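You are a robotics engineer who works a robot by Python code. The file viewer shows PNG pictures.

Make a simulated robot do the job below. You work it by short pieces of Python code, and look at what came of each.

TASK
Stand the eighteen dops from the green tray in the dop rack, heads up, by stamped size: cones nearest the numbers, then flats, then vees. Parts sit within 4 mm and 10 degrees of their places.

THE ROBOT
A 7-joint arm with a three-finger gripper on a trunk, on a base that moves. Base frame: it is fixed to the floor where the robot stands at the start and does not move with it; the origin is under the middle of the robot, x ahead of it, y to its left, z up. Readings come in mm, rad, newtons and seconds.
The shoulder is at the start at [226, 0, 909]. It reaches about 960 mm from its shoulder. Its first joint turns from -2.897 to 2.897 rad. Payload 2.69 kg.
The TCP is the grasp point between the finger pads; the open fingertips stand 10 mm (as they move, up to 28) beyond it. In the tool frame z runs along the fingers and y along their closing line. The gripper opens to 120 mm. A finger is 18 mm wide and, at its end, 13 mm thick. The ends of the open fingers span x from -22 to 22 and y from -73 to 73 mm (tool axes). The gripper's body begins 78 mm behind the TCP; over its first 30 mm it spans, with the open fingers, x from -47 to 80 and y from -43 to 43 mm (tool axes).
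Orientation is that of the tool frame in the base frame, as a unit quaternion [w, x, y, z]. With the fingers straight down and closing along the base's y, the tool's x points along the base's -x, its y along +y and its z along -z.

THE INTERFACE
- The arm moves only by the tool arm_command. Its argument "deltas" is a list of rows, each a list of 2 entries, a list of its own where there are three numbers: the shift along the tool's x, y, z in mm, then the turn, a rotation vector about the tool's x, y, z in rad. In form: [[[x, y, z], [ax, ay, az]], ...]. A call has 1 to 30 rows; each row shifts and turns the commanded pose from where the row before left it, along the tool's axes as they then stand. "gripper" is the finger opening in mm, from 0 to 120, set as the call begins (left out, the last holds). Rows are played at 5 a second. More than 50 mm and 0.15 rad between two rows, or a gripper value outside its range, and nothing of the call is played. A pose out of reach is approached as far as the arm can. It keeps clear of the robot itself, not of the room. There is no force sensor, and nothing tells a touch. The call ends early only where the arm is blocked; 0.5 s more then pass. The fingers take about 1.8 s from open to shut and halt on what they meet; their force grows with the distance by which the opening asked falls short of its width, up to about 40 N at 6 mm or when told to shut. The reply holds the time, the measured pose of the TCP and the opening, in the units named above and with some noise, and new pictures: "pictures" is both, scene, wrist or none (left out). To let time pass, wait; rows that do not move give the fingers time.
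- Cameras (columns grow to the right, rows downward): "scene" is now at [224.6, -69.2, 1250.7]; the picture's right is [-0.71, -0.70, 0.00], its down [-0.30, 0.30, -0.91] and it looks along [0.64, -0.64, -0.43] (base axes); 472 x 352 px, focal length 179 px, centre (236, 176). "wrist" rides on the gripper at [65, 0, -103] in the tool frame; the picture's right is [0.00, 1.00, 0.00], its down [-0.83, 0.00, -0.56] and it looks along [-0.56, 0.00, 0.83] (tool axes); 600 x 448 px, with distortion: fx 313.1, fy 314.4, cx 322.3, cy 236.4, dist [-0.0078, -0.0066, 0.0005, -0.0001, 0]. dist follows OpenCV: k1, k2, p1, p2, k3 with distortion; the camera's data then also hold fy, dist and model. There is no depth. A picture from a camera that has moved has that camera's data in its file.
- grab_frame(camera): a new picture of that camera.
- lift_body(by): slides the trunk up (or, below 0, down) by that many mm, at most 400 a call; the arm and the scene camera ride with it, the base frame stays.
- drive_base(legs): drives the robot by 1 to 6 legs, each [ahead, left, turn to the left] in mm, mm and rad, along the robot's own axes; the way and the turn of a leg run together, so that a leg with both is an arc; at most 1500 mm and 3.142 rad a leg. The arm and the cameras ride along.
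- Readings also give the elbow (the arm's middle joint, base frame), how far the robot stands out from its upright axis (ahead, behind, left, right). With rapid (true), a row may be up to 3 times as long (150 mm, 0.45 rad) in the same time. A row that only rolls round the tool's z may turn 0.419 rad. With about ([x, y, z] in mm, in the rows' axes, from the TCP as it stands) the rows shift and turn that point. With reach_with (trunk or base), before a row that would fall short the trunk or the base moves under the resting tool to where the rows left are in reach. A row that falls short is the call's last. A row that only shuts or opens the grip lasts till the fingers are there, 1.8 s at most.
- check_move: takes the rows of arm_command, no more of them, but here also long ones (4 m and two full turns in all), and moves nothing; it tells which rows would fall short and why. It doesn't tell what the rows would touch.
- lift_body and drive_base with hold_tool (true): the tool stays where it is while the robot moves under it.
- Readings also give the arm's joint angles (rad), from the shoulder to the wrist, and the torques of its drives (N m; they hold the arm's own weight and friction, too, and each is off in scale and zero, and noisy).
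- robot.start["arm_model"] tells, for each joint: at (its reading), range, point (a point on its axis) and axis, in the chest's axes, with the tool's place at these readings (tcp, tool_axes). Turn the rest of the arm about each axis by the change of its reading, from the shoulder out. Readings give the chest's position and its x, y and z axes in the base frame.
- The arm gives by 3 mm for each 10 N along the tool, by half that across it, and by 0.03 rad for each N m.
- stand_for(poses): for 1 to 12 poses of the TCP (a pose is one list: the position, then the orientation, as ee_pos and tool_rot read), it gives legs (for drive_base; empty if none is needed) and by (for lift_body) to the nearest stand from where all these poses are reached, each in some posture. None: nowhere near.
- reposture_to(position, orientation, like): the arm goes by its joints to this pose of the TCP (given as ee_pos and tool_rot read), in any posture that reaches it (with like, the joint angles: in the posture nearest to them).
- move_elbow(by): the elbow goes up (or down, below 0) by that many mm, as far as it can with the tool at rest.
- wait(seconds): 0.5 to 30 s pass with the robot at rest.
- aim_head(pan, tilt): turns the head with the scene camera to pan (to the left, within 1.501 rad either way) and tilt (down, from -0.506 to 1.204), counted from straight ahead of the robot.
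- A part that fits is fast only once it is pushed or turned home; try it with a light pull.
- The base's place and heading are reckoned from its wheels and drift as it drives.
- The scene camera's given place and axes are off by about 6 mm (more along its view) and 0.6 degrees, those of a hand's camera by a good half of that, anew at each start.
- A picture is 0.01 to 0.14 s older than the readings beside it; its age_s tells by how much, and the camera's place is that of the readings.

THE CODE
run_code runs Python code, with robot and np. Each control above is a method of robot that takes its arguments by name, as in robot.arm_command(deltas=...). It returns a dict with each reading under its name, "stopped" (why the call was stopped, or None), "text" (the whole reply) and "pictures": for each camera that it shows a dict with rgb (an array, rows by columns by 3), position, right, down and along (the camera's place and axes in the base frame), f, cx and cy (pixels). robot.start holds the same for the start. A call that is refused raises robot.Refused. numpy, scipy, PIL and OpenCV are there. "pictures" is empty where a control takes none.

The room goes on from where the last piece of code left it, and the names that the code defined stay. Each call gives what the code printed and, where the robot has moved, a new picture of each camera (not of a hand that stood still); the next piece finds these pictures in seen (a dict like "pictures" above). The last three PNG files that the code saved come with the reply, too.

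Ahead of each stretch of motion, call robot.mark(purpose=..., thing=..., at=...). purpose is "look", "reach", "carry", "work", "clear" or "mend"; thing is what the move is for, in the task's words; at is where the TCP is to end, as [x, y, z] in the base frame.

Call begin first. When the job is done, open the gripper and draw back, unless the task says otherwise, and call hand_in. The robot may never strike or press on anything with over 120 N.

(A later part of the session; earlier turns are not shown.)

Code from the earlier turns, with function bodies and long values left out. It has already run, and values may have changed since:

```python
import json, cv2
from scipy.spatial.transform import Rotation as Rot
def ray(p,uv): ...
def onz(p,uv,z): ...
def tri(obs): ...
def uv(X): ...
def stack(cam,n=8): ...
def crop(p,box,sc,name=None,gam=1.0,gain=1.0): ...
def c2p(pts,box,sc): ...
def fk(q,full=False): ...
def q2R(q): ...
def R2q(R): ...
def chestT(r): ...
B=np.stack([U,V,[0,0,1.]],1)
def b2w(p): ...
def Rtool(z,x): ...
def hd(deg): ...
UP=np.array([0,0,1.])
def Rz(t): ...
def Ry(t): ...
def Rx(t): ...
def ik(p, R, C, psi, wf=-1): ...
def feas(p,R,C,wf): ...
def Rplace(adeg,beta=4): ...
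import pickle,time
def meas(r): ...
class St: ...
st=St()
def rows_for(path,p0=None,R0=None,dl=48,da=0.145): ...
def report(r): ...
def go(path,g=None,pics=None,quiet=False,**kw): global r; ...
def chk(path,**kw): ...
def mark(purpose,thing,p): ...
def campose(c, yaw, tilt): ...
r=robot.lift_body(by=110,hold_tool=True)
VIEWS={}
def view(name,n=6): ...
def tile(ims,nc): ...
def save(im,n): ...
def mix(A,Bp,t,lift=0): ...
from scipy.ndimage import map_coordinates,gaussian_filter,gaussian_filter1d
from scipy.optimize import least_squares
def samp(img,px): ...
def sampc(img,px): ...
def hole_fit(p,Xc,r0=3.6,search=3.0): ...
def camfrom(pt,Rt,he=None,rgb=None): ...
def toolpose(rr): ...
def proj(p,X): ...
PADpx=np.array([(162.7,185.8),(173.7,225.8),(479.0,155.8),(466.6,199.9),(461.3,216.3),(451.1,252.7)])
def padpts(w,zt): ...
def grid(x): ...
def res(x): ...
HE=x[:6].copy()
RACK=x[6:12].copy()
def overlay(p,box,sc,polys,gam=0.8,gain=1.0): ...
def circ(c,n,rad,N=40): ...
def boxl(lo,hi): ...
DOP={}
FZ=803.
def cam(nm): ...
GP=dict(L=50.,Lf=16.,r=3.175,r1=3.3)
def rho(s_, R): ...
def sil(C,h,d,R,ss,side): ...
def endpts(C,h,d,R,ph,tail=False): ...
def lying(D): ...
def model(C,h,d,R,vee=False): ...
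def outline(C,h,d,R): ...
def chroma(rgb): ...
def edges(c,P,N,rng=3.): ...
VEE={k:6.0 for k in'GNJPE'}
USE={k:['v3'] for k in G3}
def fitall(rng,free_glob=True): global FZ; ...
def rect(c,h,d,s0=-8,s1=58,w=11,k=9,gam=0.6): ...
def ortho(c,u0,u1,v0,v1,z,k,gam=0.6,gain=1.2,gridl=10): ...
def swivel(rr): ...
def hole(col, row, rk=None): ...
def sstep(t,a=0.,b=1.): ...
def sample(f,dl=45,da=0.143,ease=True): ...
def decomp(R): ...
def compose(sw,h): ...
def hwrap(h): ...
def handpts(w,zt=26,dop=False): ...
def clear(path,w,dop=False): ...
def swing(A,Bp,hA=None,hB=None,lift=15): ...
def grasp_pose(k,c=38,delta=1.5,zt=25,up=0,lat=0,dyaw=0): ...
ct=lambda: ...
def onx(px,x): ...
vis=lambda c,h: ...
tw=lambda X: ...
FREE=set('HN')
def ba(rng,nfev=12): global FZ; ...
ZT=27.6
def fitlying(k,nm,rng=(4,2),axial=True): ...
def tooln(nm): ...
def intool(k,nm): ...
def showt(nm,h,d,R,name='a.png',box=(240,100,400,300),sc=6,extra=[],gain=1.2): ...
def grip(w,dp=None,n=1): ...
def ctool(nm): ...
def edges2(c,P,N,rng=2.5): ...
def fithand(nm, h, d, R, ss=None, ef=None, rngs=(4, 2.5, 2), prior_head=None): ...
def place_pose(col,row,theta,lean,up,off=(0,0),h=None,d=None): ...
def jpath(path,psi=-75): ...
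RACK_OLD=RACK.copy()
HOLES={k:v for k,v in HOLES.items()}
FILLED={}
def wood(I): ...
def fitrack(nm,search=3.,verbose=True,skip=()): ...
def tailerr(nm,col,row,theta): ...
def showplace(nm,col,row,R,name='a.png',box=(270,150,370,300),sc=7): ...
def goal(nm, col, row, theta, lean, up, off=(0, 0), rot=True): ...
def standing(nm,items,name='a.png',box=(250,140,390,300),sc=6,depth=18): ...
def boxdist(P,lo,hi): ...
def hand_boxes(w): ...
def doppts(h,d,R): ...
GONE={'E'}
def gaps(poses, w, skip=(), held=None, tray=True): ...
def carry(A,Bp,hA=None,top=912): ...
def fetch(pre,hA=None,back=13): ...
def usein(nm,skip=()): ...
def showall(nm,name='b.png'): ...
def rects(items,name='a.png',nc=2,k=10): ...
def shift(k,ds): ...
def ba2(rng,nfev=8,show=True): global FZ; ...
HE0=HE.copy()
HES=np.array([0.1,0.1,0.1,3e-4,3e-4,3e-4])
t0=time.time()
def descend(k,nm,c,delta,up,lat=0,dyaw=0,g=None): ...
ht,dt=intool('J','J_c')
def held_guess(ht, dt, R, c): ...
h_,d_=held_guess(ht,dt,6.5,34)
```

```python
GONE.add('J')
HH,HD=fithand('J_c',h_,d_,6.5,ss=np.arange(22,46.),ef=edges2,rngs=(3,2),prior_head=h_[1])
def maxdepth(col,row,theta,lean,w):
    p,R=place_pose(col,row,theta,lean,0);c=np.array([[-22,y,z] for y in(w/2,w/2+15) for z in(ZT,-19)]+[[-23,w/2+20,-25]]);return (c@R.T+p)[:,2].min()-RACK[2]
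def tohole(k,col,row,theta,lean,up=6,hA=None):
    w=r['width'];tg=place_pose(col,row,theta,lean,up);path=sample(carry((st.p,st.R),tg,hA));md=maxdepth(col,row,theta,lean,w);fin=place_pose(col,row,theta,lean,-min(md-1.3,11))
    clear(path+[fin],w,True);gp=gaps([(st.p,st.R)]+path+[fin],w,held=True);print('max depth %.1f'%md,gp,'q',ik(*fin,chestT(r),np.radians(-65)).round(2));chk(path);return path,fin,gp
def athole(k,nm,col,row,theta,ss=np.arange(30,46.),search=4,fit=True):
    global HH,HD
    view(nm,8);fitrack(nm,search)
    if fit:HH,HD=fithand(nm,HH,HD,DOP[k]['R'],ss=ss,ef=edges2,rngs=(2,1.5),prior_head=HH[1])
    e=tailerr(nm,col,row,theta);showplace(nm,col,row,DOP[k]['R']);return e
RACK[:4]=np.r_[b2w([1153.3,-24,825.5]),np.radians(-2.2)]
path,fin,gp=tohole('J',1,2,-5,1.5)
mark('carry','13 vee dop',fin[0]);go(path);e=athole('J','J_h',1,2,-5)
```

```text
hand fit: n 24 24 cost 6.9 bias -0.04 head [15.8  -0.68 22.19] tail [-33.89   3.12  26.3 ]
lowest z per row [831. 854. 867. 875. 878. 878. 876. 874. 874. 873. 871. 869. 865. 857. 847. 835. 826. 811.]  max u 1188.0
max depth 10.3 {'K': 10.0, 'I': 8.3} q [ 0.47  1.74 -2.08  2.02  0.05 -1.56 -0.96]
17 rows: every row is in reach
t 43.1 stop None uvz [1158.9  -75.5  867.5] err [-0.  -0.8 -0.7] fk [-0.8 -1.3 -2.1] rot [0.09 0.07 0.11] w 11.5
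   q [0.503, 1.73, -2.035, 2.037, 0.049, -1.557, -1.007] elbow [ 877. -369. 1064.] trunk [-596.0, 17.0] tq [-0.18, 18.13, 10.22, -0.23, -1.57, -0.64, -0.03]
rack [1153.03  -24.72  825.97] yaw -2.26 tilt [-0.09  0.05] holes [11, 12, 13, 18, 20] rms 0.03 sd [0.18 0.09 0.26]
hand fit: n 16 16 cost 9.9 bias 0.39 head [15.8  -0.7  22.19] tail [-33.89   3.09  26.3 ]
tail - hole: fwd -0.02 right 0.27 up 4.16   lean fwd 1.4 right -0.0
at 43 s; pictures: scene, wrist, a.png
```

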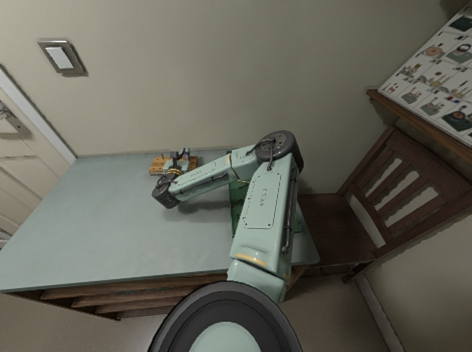

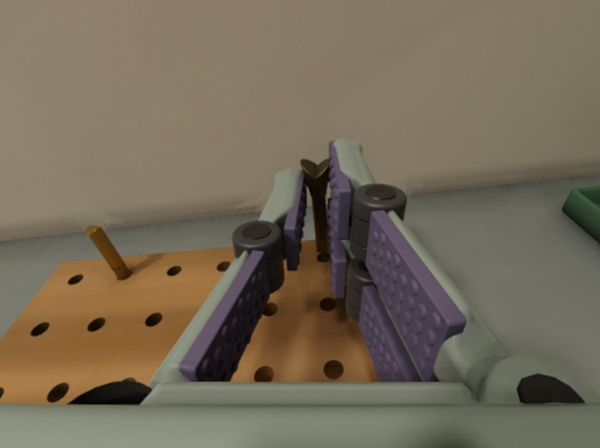

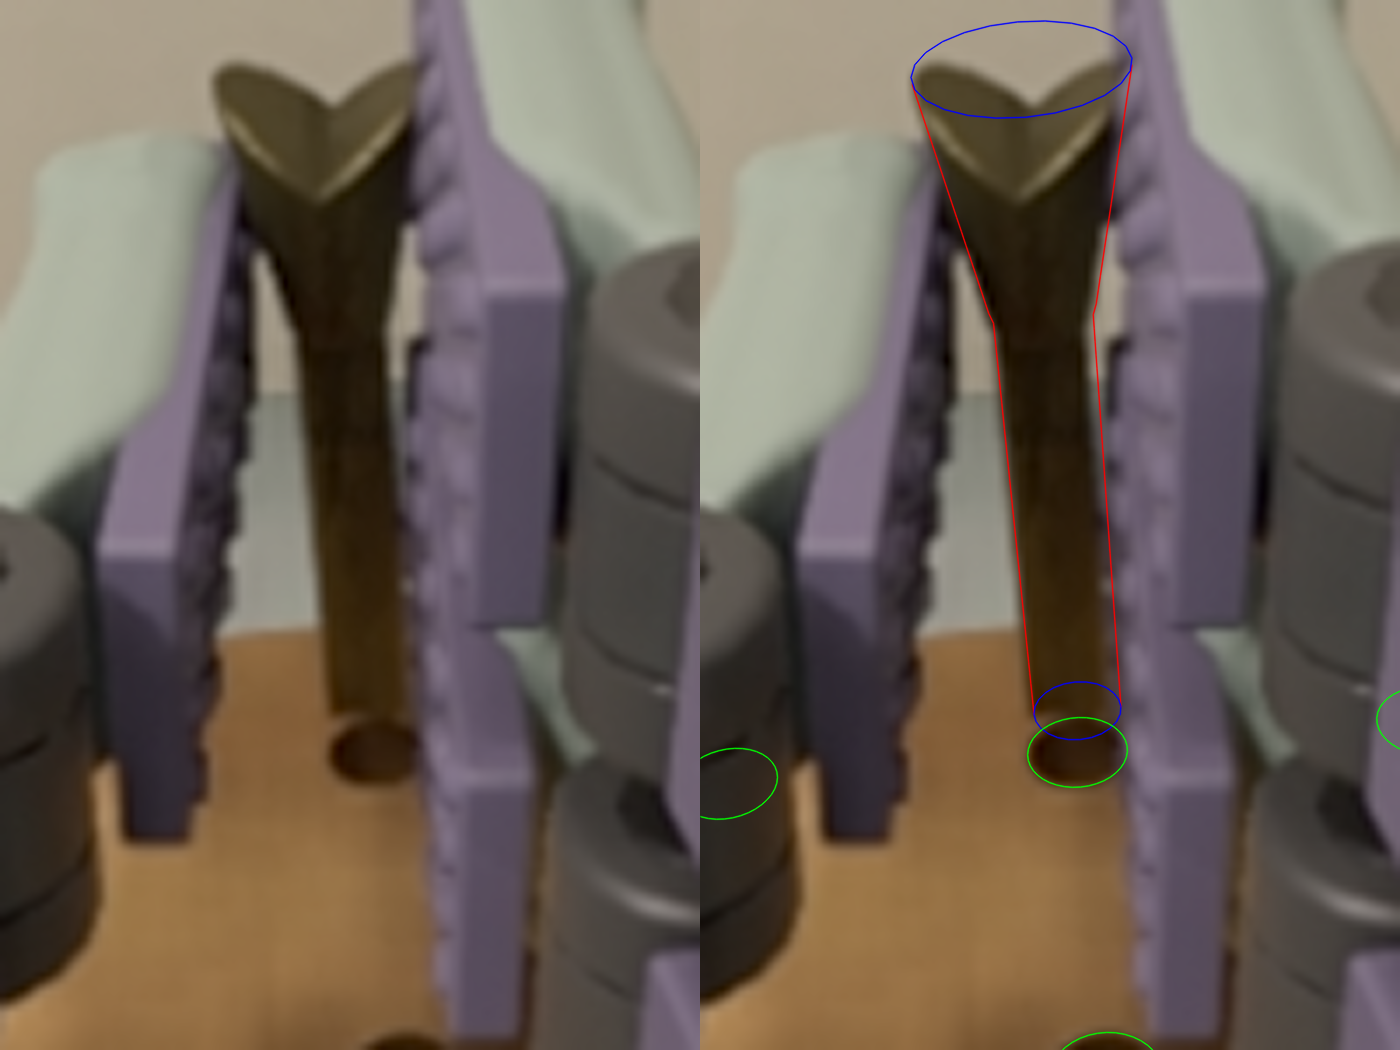

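```python
def lin(c,g=2.2): d=dict(c);d['rgb']=(np.clip(c['rgb'],0,255)/255.)**g*255;return d
for g in(1,1.6,2.2):
    print(g,[np.round([hole_fit(lin(cam(nm),g),grid(RACK_OLD)[k],search=0)[1] for k in(1,3,8,10,16)],2) for nm in('v0','v1')])
c=cam('J_h');G=grid(RACK)
for k in range(21):
    q=proj(c,G[k])[0]
    if 8<q[0]<592 and 8<q[1]<378:
        X,rad,sd,ctr,out=hole_fit(lin(c),G[k],search=0);print(k,q.round(0),(B.T@(X-G[k])).round(2)[:2],'r %.2f sd %.2f ct %.2f'%(rad,sd,ctr),wood(sampc(c['rgb'],proj(c,circ(X,UP,5.0,20)))).mean())
def profile(nm,h,d,ss):
    c=lin(ctool(nm));o=[]
    for s_ in ss:
        A=h-(50-s_)*d;ys=np.arange(-6,6.01,0.05);I=sampc(c['rgb'],proj(c,A+ys[:,None]*np.array([0,1,0.])));G=np.linalg.norm(gaussian_filter1d(I,3,axis=0,order=1),axis=1)
        L=(ys<-2)&(ys>-4.5);R_=(ys>2)&(ys<4.5);o.append((s_,round(ys[L][G[L].argmax()],2),round(ys[R_][G[R_].argmax()],2)))
    print([tuple(float(v) for v in x) for x in o])
profile('J_h',HH,HD,[3,5,7,10,13,16,19,22,25,28,31])
```

```text
1 [array([3.37, 3.21, 3.31, 3.22, 3.21]), array([3.59, 3.47, 3.52, 3.46, 3.49])]
1.6 [array([3.58, 3.49, 3.57, 3.52, 3.44]), array([3.71, 3.61, 3.66, 3.64, 3.66])]
2.2 [array([3.75, 3.7 , 3.75, 3.72, 3.64]), array([3.81, 3.71, 3.77, 3.77, 3.78])]
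0 [403. 362.] [1.33 0.12] r 3.02 sd 1.51 ct 1.14 0.0
1 [333. 369.] [-0.09  0.05] r 3.77 sd 0.03 ct 0.12 0.9
2 [264. 375.] [ 0.35 -0.02] r 3.50 sd 0.30 ct 0.11 0.65
7 [386. 298.] [-1.36 -0.01] r 4.01 sd 0.74 ct 1.05 0.0
8 [328. 304.] [-0.1   0.17] r 3.76 sd 0.11 ct 0.07 0.75
9 [269. 309.] [-0.24 -0.37] r 3.50 sd 0.28 ct 0.11 0.75
10 [211. 314.] [-0.54 -1.84] r 3.11 sd 0.78 ct 0.98 0.0
11 [153. 319.] [-0.02  0.01] r 3.80 sd 0.05 ct 0.01 1.0
12 [ 96. 324.] [-0.01  0.01] r 3.79 sd 0.05 ct 0.01 1.0
13 [ 40. 329.] [0.   0.03] r 3.80 sd 0.05 ct 0.01 1.0
14 [373. 252.] [0.31 1.17] r 3.56 sd 0.76 ct 1.01 0.0
15 [323. 257.] [-0.29 -0.11] r 3.88 sd 0.28 ct 0.08 0.55
16 [273. 261.] [ 0.31 -0.51] r 4.08 sd 1.06 ct 0.93 0.1
17 [224. 266.] [0.03 0.3 ] r 3.64 sd 0.20 ct 0.11 0.75
18 [174. 270.] [-0.06  0.04] r 3.75 sd 0.06 ct 0.03 1.0
19 [124. 275.] [ 0.18 -0.08] r 3.89 sd 0.54 ct 0.14 1.0
20 [ 75. 279.] [-0.01  0.07] r 3.78 sd 0.08 ct 0.02 1.0
[(3.0, -3.7, 4.0), (5.0, -3.6, 3.8), (7.0, -3.6, 4.1), (10.0, -3.65, 3.75), (13.0, -3.65, 4.0), (16.0, -3.65, 4.5), (19.0, -3.6, 3.85), (22.0, -3.55, 4.5), (25.0, -3.6, 4.0), (28.0, -3.55, 2.75), (31.0, -3.5, 2.9)]
at 43 s; pictures: none, as the robot has not moved
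```

```python
AN=np.arange(36)*np.pi/18;DN=np.c_[np.cos(AN),np.sin(AN),0*AN];RR=np.arange(1.5,6.5,0.05)
def hole2(c,cl,Xc,search):
    Xc=np.array(Xc,float)
    if search>0:
        g=np.arange(-10,10.01,0.25);G=np.stack(np.meshgrid(g,g),-1).reshape(-1,2)
        I=sampc(c['rgb'][...,0],proj(c,Xc+np.c_[G,np.zeros(len(G))])).reshape(len(g),len(g));rr=np.hypot(*np.meshgrid(g[18:63],g[18:63]))
        k=(rr<3.4)/(rr<3.4).sum()-((rr>4.1)&(rr<5.4))/((rr>4.1)&(rr<5.4)).sum();Fm=cv2.filter2D(I,-1,k.astype(np.float32))
        Fm[np.hypot(*np.meshgrid(g,g))>search]=1e9;i,j=np.unravel_index(Fm.argmin(),Fm.shape);Xc=Xc+[g[j],g[i],0]
    for it in range(3):
        px=proj(c,(Xc+DN[:,None]*RR[None,:,None]).reshape(-1,3));I=sampc(cl['rgb'][...,0],px).reshape(36,-1);Cl=sampc(c['rgb'],px).reshape(36,-1,3)
        G=gaussian_filter1d(I,4,axis=1,order=1);G[:,np.abs(RR-3.78)>1.2]=0;w=np.clip(G-0.5*G.max(1,keepdims=True),0,None);re=(w*RR).sum(1)/(w.sum(1)+1e-9)
        o=Cl[:,(RR>4.9)&(RR<5.8)];ok=((o[...,0]>1.15*o[...,1])&(o[...,1]>1.2*o[...,2])).all(1)&(I[:,(RR>2.2)&(RR<2.7)].mean(1)<0.55*I[:,(RR>4.9)&(RR<5.3)].mean(1))&(px.reshape(36,-1,2)[:,-15,1]<381)
        if ok.sum()<20:return None
        x=np.linalg.lstsq(DN[ok,:2],re[ok]-3.78,rcond=None)[0];q=re-3.78-DN[:,:2]@x;ok&=np.abs(q)<max(0.2,2*np.median(np.abs(q[ok])))
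        if ok.sum()<20:return None
        x=np.linalg.lstsq(DN[ok,:2],re[ok]-3.78,rcond=None)[0];Xc=Xc+[x[0],x[1],0]
    sd=np.sqrt(np.mean((re-3.78-DN[:,:2]@x)[ok]**2));return (Xc,ok.mean()) if sd<0.13 else None
def fitrack(nm,search=3.,verbose=True,skip=()):
    VIEWS[nm]['d']=np.zeros(6);c=cam(nm);cl=lin(c);G=grid(RACK);idx=[];px=[];wt=[]
    for k in range(21):
        if k in FILLED or k in skip:continue
        q=proj(c,G[k])[0]
        if not(8<q[0]<592 and 8<q[1]<380):continue
        o=hole2(c,cl,G[k],search)
        if o is not None:idx.append(k);px.append(proj(c,o[0])[0]);wt.append(o[1]**2)
    px=np.array(px);wt=np.array(wt)[:,None];pt,Rt=toolpose(VIEWS[nm]['r']);x0=np.r_[RACK[:4],0,0]
    def mk(x):
        Rr=cv2.Rodrigues(np.r_[x[4:6],0])[0]@Rt;return camfrom(pt,Rr),Rr
    def f(x): return np.r_[((proj(mk(x)[0],grid(np.r_[x[:4],26,30])[idx])-px)*wt/0.1).ravel(),(x[4:6]-TILT0)/0.0012,(x[3]-x0[3])/0.005,(x[2]-825.6)/0.7]
    so=least_squares(f,x0,x_scale='jac',loss='soft_l1');x=so.x;RACK[:4]=x[:4];VIEWS[nm]['d']=np.r_[0,0,0,Rot.from_matrix(Rt.T@mk(x)[1]).as_rotvec()];VIEWS[nm]['rack']=RACK.copy()
    sd=np.sqrt(np.diag(np.linalg.inv(so.jac.T@so.jac)))
    if verbose:print('rack',uv(x[:3])[0].round(2),'yaw %.2f'%np.degrees(x[3]),'holes',idx,'rms %.2f'%np.sqrt(np.mean((so.fun[:2*len(idx)]*0.1)**2)),'sd',sd[:3].round(2))
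    return idx,px
TILT0=np.radians([-0.05,0.02])
def fitleft(nm,h,d,R,smax=44,smin=5,rng=1.2,use=(-1,)):
    c=lin(ctool(nm));t=h-50*d;h=h.copy()
    for it in range(2):
        d=(h-t)/np.linalg.norm(h-t);ss=np.arange(smin,smax,1.);ys=np.arange(-rng-1,rng+1.01,0.04);S_=[];E_=[];W_=[]
        for sg in use:
            P=np.array([max((sil(c['position'],h,d,R,np.array([50-s_]),q)[0][0] for q in(1,-1)),key=lambda X:sg*X[1]) for s_ in ss])
            I=sampc(c['rgb'],proj(c,(P[:,None]+ys[None,:,None]*np.array([0,1,0.])).reshape(-1,3))).reshape(len(ss),-1,3)
            G=np.linalg.norm(gaussian_filter1d(I,4,axis=1,order=1),axis=2);G[:,np.abs(ys)>rng]=0;w=np.clip(G-0.7*G.max(1,keepdims=True),0,None)
            S_+=list(ss);E_+=list((w*ys).sum(1)/(w.sum(1)+1e-9));W_+=list(G.max(1))
        S_,E_=np.array(S_),np.array(E_)
        so=least_squares(lambda x:np.r_[(x[0]+(x[1]-x[0])*S_/50-E_)/0.12,(x[1]-x[0])/0.5],[np.median(E_)]*2,loss='cauchy');t[1]+=so.x[0];h[1]+=so.x[1];rng=min(rng,0.8)
    print('side fit: inliers %d/%d'%((np.abs(so.fun[:-1])<1.5).sum(),len(S_)),'head',h.round(2),'tail',t.round(2));return h,(h-t)/np.linalg.norm(h-t)
for nm in('J_c','J_h'):h_,d_=fitleft(nm,HH,HD,6.5,smax=32)
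HH,HD=h_,d_
for nm in('E_h','E_h2','E_m'):fitleft(nm,np.array([12.35,0,25.31]),np.array([0.9997,0,-0.025]),3.2,smax=20)
fitrack('J_h',1.5);e=tailerr('J_h',1,2,-5)
go([goal('J_h',1,2,-5,1.5,0.5,rot=False)]);view('J_m',8);fitrack('J_m',1.5);e=tailerr('J_m',1,2,-5);showplace('J_m',1,2,6.5)
```

```text
side fit: inliers 13/27 head [15.8  -1.31 22.19] tail [-33.89   2.73  26.3 ]
side fit: inliers 27/27 head [15.8  -0.93 22.19] tail [-33.89   2.58  26.3 ]
side fit: inliers 14/15 head [12.35 -0.48 25.31] tail [-37.64  -0.16  26.56]
side fit: inliers 14/15 head [12.35 -0.39 25.31] tail [-37.64  -0.17  26.56]
side fit: inliers 14/15 head [12.35 -0.73 25.31] tail [-37.64  -0.03  26.56]
rack [1153.01  -24.68  825.86] yaw -2.28 holes [1, 2, 8, 9, 11, 12, 13, 15, 17, 18, 20] rms 0.04 sd [0.07 0.05 0.13]
tail - hole: fwd 0.01 right -0.18 up 4.28   lean fwd 1.4 right 0.3
t 43.6 stop None uvz [1158.5  -75.1  862.3] err [-0.5 -0.3 -2.1] fk [-0.5 -1.  -1.7] rot [ 0.11 -0.    0.08] w 11.5
   q [0.501, 1.724, -2.039, 2.033, 0.045, -1.557, -1.005] elbow [ 873. -368. 1058.] trunk [-596.0, 17.0] tq [-0.53, 18.07, 10.03, -0.54, -1.62, -0.73, -0.01]
rack [1153.02  -24.44  824.72] yaw -2.31 holes [1, 2, 8, 9, 11, 12, 13, 17, 18, 20] rms 0.04 sd [0.05 0.04 0.11]
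tail - hole: fwd -0.14 right -0.24 up 1.12   lean fwd 1.5 right 0.4
at 44 s; pictures: scene, wrist, a.png
```

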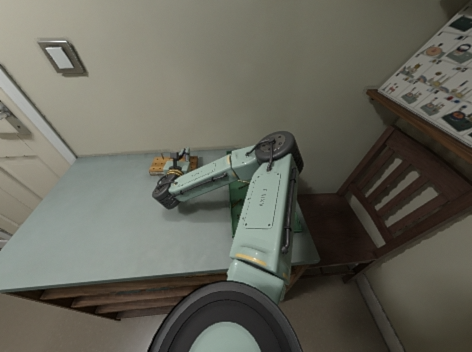

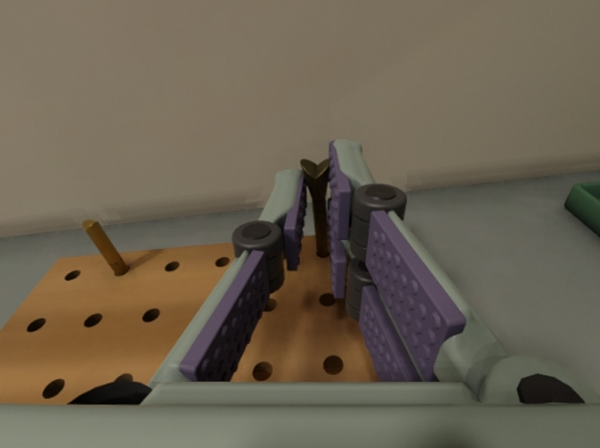

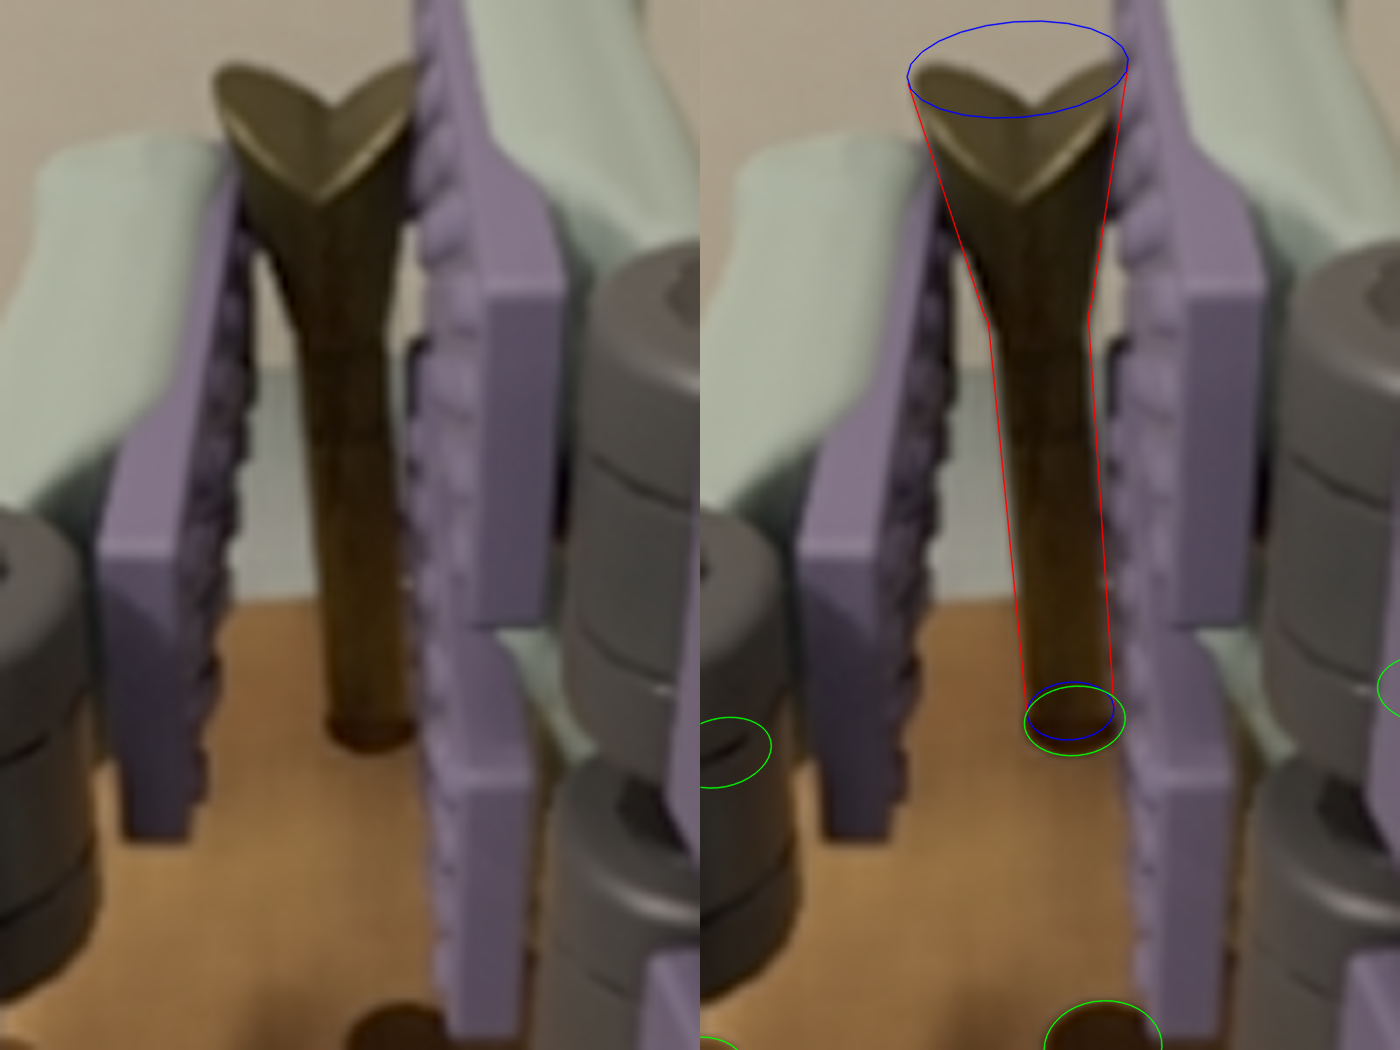

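```python
def handshift(nm0,nm1,box=(300,150,332,200)):
    # how far the held dop's head moved in the picture between two views (px)
    x0,y0,x1,y1=box;A_=cv2.cvtColor(VIEWS[nm0]['rgb'].astype(np.float32),cv2.COLOR_RGB2GRAY);B_=cv2.cvtColor(VIEWS[nm1]['rgb'].astype(np.float32),cv2.COLOR_RGB2GRAY)
    A_=cv2.resize(A_[y0:y1,x0:x1],None,fx=5,fy=5,interpolation=cv2.INTER_CUBIC);B_=cv2.resize(B_[y0-8:y1+8,x0-4:x1+4],None,fx=5,fy=5,interpolation=cv2.INTER_CUBIC)
    m=cv2.matchTemplate(B_,A_,cv2.TM_CCOEFF_NORMED);_,v,_,l=cv2.minMaxLoc(m);return (l[0]-20)/5,(l[1]-40)/5,round(v,2)
def push(k,nm0,nm1,col,row,theta,lean,up,off=(0,0)):
    tg=goal(nm0,col,row,theta,lean,up,off,rot=False);dz=st.p[2]-tg[0][2];path=[tg]
    if dz>4.5:m=tg[0].copy();m[2]=st.p[2]-2.0;path=[(m,tg[1]),tg]
    go(path);view(nm1,6);fitrack(nm1,1.5);e=tailerr(nm1,col,row,theta);print('head shift px',handshift(nm0,nm1,(302,150,326,185)));return e
e=push('J','J_m','J_i',1,2,-5,1.5,-4.5,off=(-0.1,0))
if e[2]<-3.3 and np.hypot(e[0],e[1])<1:e=push('J','J_i','J_j',1,2,-5,1.5,-9.2,off=(-0.1,0));showplace('J_j',1,2,6.5)
else:showplace('J_i',1,2,6.5)
```

```text
t 44.3 stop None uvz [1158.3  -75.3  857.3] err [-0.6 -0.2 -1.5] fk [-0.7 -0.1 -2.5] rot [ 0.11 -0.    0.08] w 11.5
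   q [0.496, 1.712, -2.049, 2.026, 0.033, -1.559, -1.0] elbow [ 878. -370. 1054.] trunk [-596.0, 17.0] tq [-0.31, 17.82, 9.42, -0.79, -1.69, -0.7, -0.09]
rack [1152.88  -24.56  825.36] yaw -2.29 holes [1, 2, 4, 8, 11, 12, 13, 17, 18, 20] rms 0.04 sd [0.05 0.03 0.1 ]
tail - hole: fwd -0.19 right -0.61 up -5.23   lean fwd 1.5 right 0.4
head shift px (0.0, 0.0, 1.0)
t 44.9 stop None uvz [1159.3  -76.3  852.7] err [ 0.3 -0.6 -2.1] fk [ 0.3  1.3 -1.3] rot [ 0.19  0.02 -0.  ] w 11.5
   q [0.49, 1.726, -2.061, 2.025, 0.042, -1.555, -0.986] elbow [ 875. -366. 1056.] trunk [-596.0, 17.0] tq [0.07, 17.35, 10.03, -0.86, -1.58, -0.85, -0.13]
rack [1153.49  -23.69  825.94] yaw -2.01 holes [1, 2, 4, 5, 8, 10, 11, 12, 13, 17, 18, 20] rms 0.03 sd [0.05 0.03 0.09]
tail - hole: fwd 0.02 right 0.53 up -9.52   lean fwd 1.6 right 0.3
head shift px (0.0, 0.0, 1.0)
at 45 s; pictures: scene, wrist, a.png
```

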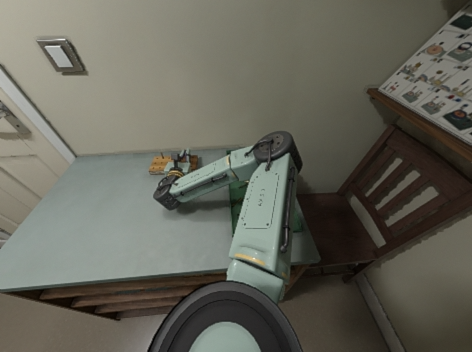

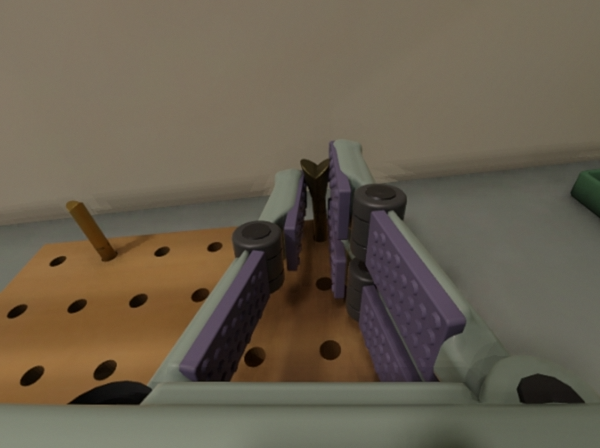

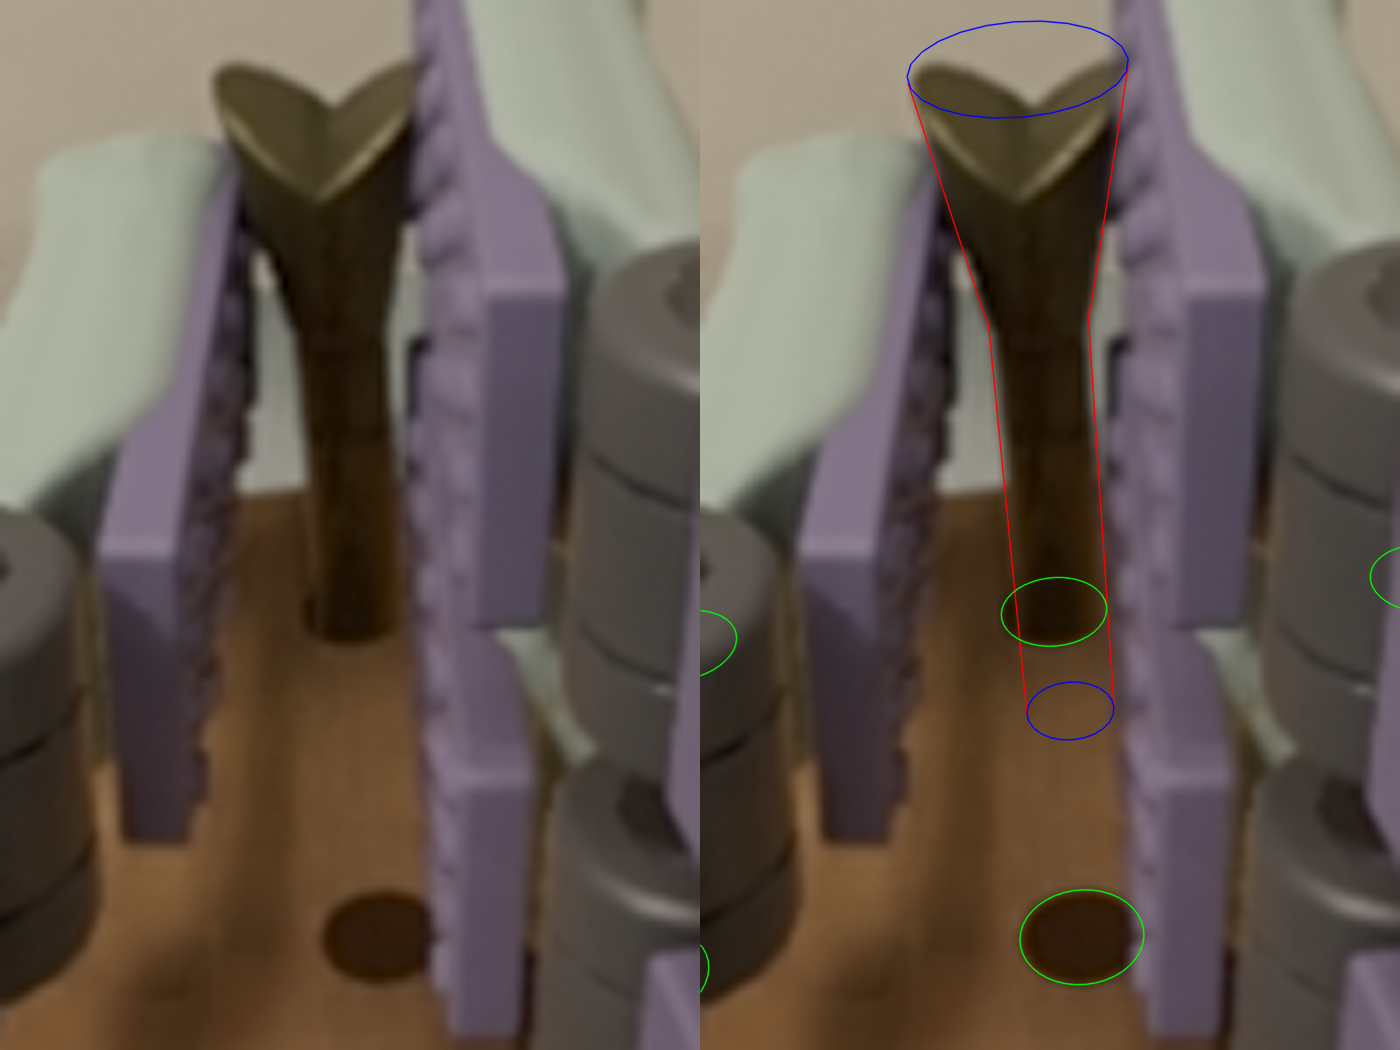

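```python
def release(k,thing,col,row,w,side=0,back=13):
    z=st.R[:,2]*[1,1,0];z/=np.linalg.norm(z);y=np.cross(z,UP);p0=st.p+y*side
    w1=(p0-z*back+UP*2,st.R);w2=(p0-z*(back+9)+UP*24,st.R);mark('clear',thing,w2[0])
    go([((st.p+p0)/2,st.R),(p0,st.R),(p0,st.R),w1,w2],g=w);FILLED[row*7+col]=DOP[k]['R'];nm=k+'_o';view(nm,6);fitrack(nm,2.5)
    c=cam(nm);pl=[]
    for kk,R in FILLED.items():pl+=outline(c['position'],grid(RACK)[kk]+UP*32,UP,R)[:3]
    save(np.hstack([crop(c,(200,150,440,330),3.4,None,0.7,1.2),overlay(c,(200,150,440,330),3.4,pl,0.7,1.2)]),'a.png')
release('J','13 vee dop',1,2,17.5)
for w in(19,21):
    for lat in(0,1.5,3):print(w,lat,gaps([grasp_pose('P',34,1,ZT,1,lat)],w))
```

```text
t 47.2 stop None uvz [1136.4  -72.1  877.5] err [-0.6  1.6 -1.3] fk [ 0.3  2.8 -0.4] rot [-0.07 -0.07  0.07] w 17.5
   q [0.51, 1.759, -2.011, 2.11, 0.082, -1.609, -1.012] elbow [ 873. -372. 1068.] trunk [-596.0, 17.0] tq [-1.01, 16.97, 9.73, -0.45, -1.46, -0.86, -0.14]
rack [1152.9   -23.36  825.78] yaw -2.10 holes [1, 2, 5, 6, 8, 9, 11, 12, 13, 18, 20] rms 0.04 sd [0.06 0.05 0.1 ]
19 0 {'P': 2.0, 'Q': 1.5, 'wallL': 10.9}
19 1.5 {'P': 2.0, 'Q': 3.0, 'wallL': 11.0}
19 3 {'P': 0.5, 'Q': 4.5, 'wallL': 11.0}
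21 0 {'P': 3.0, 'Q': 0.5, 'wallL': 11.0}
21 1.5 {'P': 3.0, 'Q': 2.0, 'wallL': 11.0}
21 3 {'M': 11.8, 'P': 1.5, 'Q': 3.5, 'wallL': 11.0}
at 47 s; pictures: scene, wrist, a.png
```

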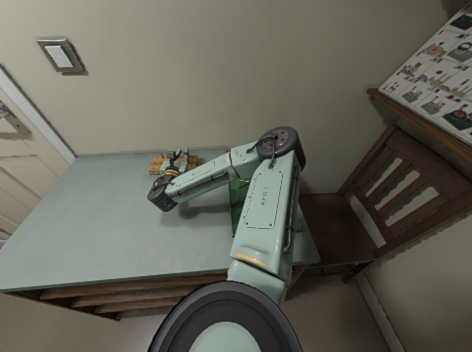

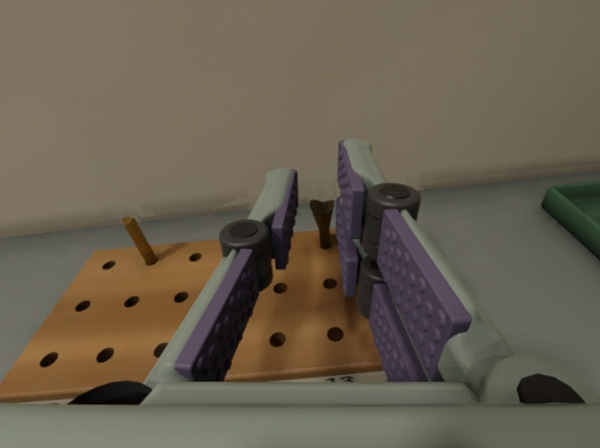

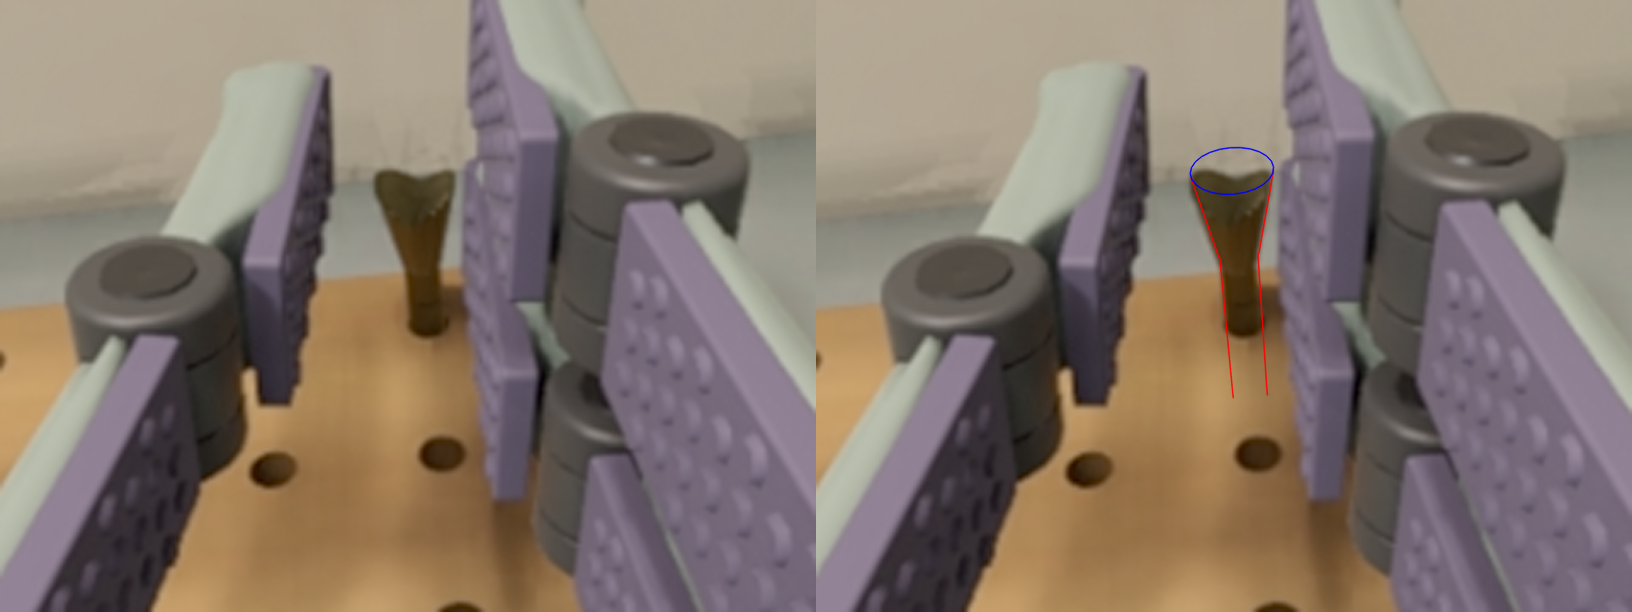

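```python
def approach(k,thing,c,delta,w,lat=0,dyaw=0,up=18,hA=None,pre=None):
    pre=grasp_pose(k,c,delta,ZT,up,lat,dyaw) if pre is None else pre;f=carry(pre,(st.p,st.R),hA);path=sample(lambda t:f(1-t))
    clear(path,w);gp=gaps([(st.p,st.R)]+path,w);print(len(path),'rows',gp);assert min(list(gp.values())+[9])>1.5
    mark('reach',thing,pre[0]-UP*(up-1))
    if len(path)>30:go(path[:-9],g=w,quiet=True);go(path[-9:])
    else:go(path,g=w)
    nm=k+'_pre';view(nm,8);return nm
def refine(nm,skip=()): usein(nm,skip);ba2(4,show=False);ba2(2);print('view fix',VIEWS[nm]['d'][:3].round(2))
nm=approach('P','15 vee dop',34,1,20,lat=1.3);refine(nm);showall(nm);rects([('P',nm),('Q',nm),('M',nm),('R',nm)])
```

```text
lowest z per row [864. 871. 872. 873. 873. 873. 872. 872. 873. 874. 875. 877. 876. 874. 873. 873. 872. 873. 874. 875. 876. 877. 879. 880. 882. 882. 882. 881. 879. 876. 872.
 866. 860. 853. 840. 823.]  max u 1167.0
36 rows {'P': 7.8}
t 55.8 stop None uvz [ 879.7 -285.5  849.3] err [ 0.3 -0.1  0.4] fk [ 0.7  2.2 -0.9] rot [ 0.28 -0.05  0.12] w 19.6
   q [1.351, 1.731, -1.429, 2.342, 1.777, -1.576, 2.595] elbow [ 661. -568. 1083.] trunk [-596.0, 17.0] tq [0.15, 12.78, 8.89, -1.68, 0.05, 0.03, -0.15]
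landmarks NOHIMQ
FZ 802.66 he [-3.79  1.25  0.99] [-0.02  0.45 -0.22]
view fix [ 0.32 -0.32  0.99]
at 56 s; pictures: scene, wrist, b.png, a.png
```

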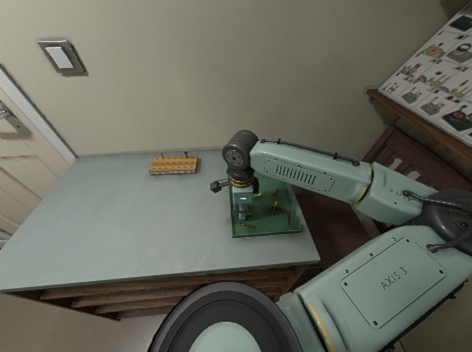

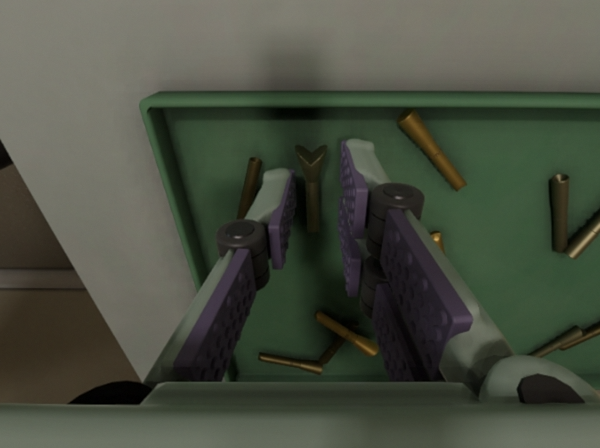

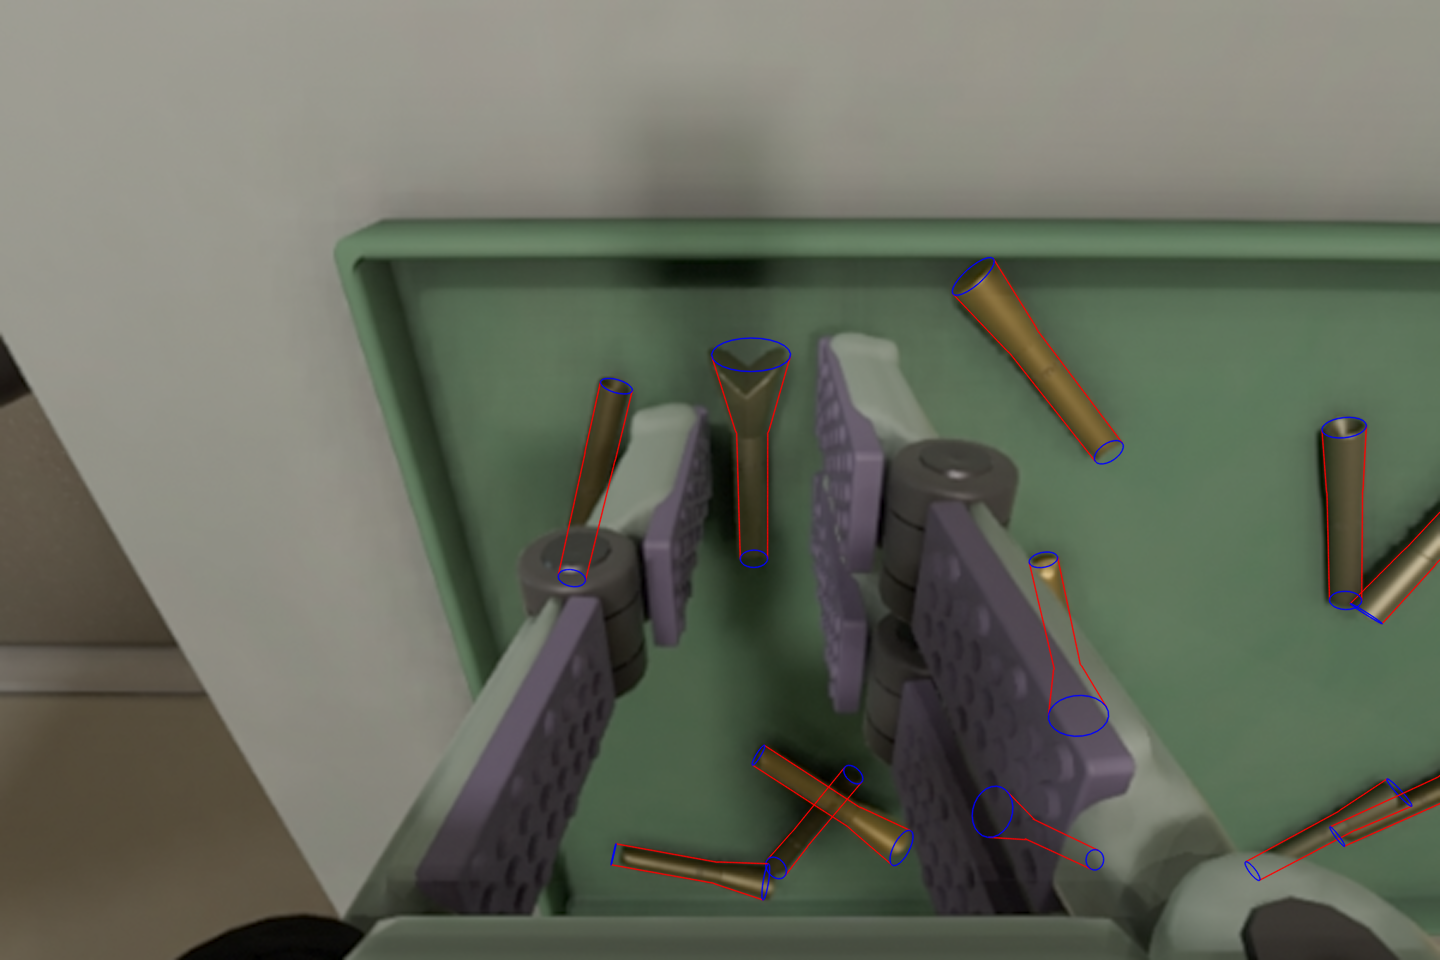

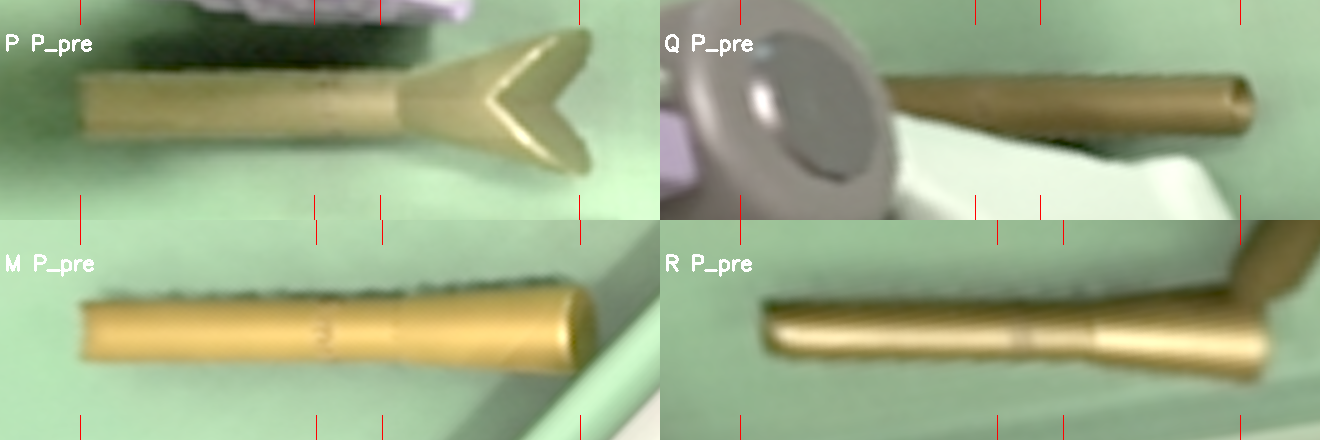

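```python
shift('P',0.6);shift('R',2.2)
def atgrasp(k,nm,gain=1.5,skip=()):
    view(nm,8);usein(nm,skip);ba2(3,show=False);ht,dt=intool(k,nm);showt(nm,ht,dt,DOP[k]['R'],box=(260,120,380,280),gain=gain);return ht,dt
descend('P','P_pre',34,1,0.2,lat=1.0);ht,dt=atgrasp('P','P_g')
```

```text
correction [-0.9 -0.9 -0.7]
t 56.7 stop None uvz [ 878.5 -285.5  831.9] err [0.5 0.2 1.8] fk [0.6 0.2 0.5] rot [-0.13 -0.07  0.16] w 19.6
   q [1.36, 1.709, -1.473, 2.36, 1.723, -1.555, 2.599] elbow [ 660. -573. 1071.] trunk [-596.0, 17.0] tq [0.45, 11.76, 8.25, -0.98, -0.28, 0.0, -0.04]
landmarks NOIMPQ
in tool: head [17.2  -1.78 21.79] tail [-32.52  -1.54  27.06] tips above floor [1.57 2.41]
at 57 s; pictures: scene, wrist, a.png
```

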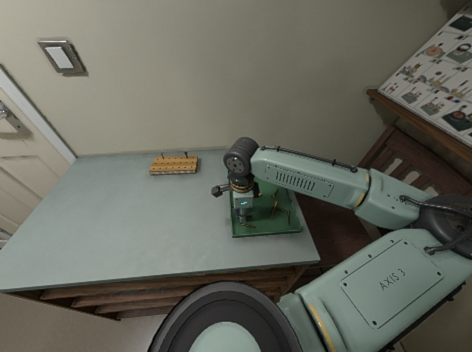

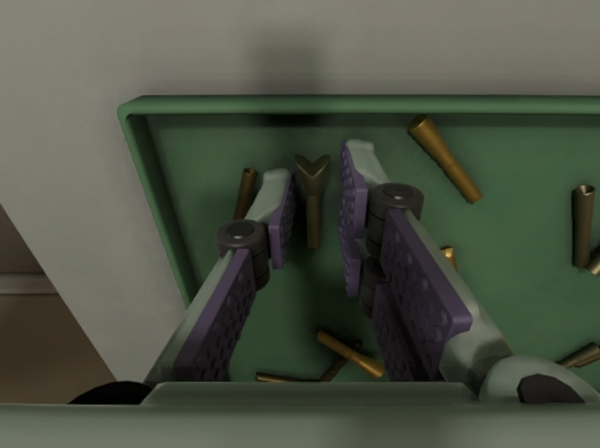

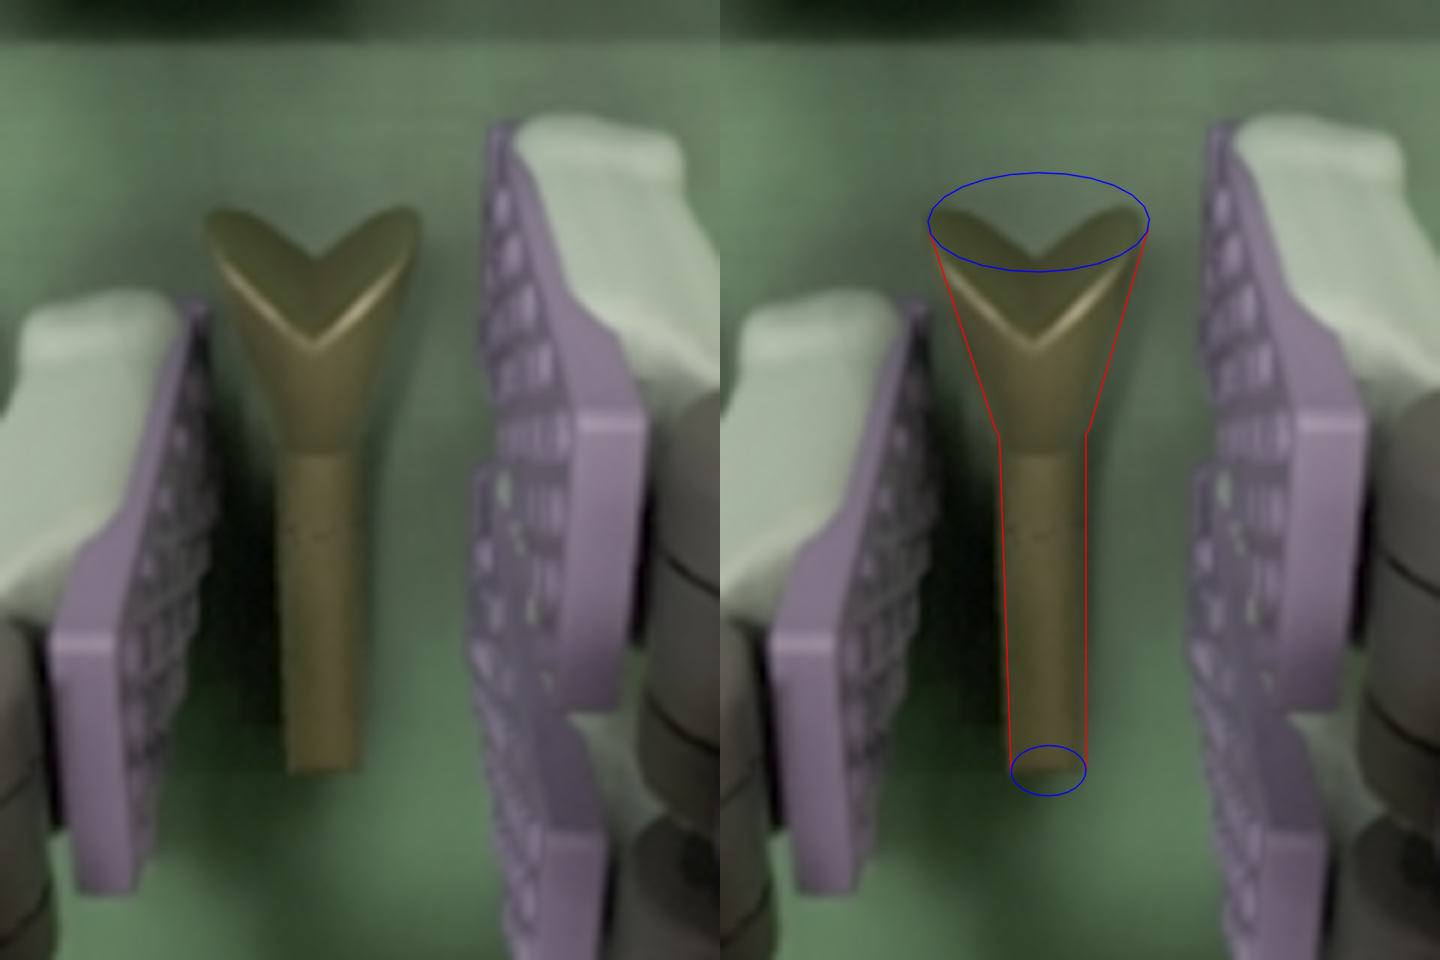

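```python
def closeon(k,c,up=0.7,dzh=0.,ht=None,dt=None,nm=None,w=0,gain=1.5):
    global HH,HD
    nm=nm or k+'_g';pt,Rt=tooln(nm);h,d=lying(DOP[k]);ht=Rt.T@(h-pt);dt=Rt.T@d;t=ht-50*dt
    low=((np.array([[22,0,ZT],[-22,0,ZT]])@Rt.T+pt)[:,2]-FZ).min();dx=t[0]+c;dy=ht[1];hx=Rt[:,0]*[1,1,0];dp=hx*dx*(abs(dx)>1)+Rt[:,1]*[1,1,0]*dy*(abs(dy)>1)-UP*max(low-up,0)
    if abs(dx)>1.8 or abs(dy)>2:go([(st.p+dp,st.R)],quiet=True);dp=0*dp
    grip(w,dp,n=2);nm=k+'_c';view(nm,8);usein(nm,skip=[k]);ba2(3,show=False);ht,dt=intool(k,nm);t=ht-50*dt;ht=ht+[0,0,dzh];dt=(ht-t)/np.linalg.norm(ht-t)
    h_,d_=held_guess(ht,dt,DOP[k]['R'],-t[0]);HH,HD=fitleft(nm,h_,d_,DOP[k]['R'],smax=32,use=(-1,1));showt(nm,HH,HD,DOP[k]['R'],box=(260,120,380,280),gain=gain);GONE.add(k)
closeon('P',35.5,dzh=1.1)
```

```text
t 58.7 stop None uvz [ 876.2 -284.1  832.4] err [-0.1 -1.4  3.2] fk [ 0.6 -0.2  1. ] rot [-0.25  0.12  0.26] w 12.7
   q [1.36, 1.705, -1.471, 2.367, 1.723, -1.553, 2.608] elbow [ 659. -570. 1070.] trunk [-596.0, 17.0] tq [-0.27, 12.01, 7.56, -0.8, 0.14, -0.05, -0.12]
landmarks NOIMQ
in tool: head [14.47  0.16 21.39] tail [-35.28   0.47  26.41] tips above floor [1.15 1.76]
side fit: inliers 36/54 head [14.47 -0.79 22.49] tail [-35.04   3.63  26.39]
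at 59 s; pictures: scene, wrist, a.png
```

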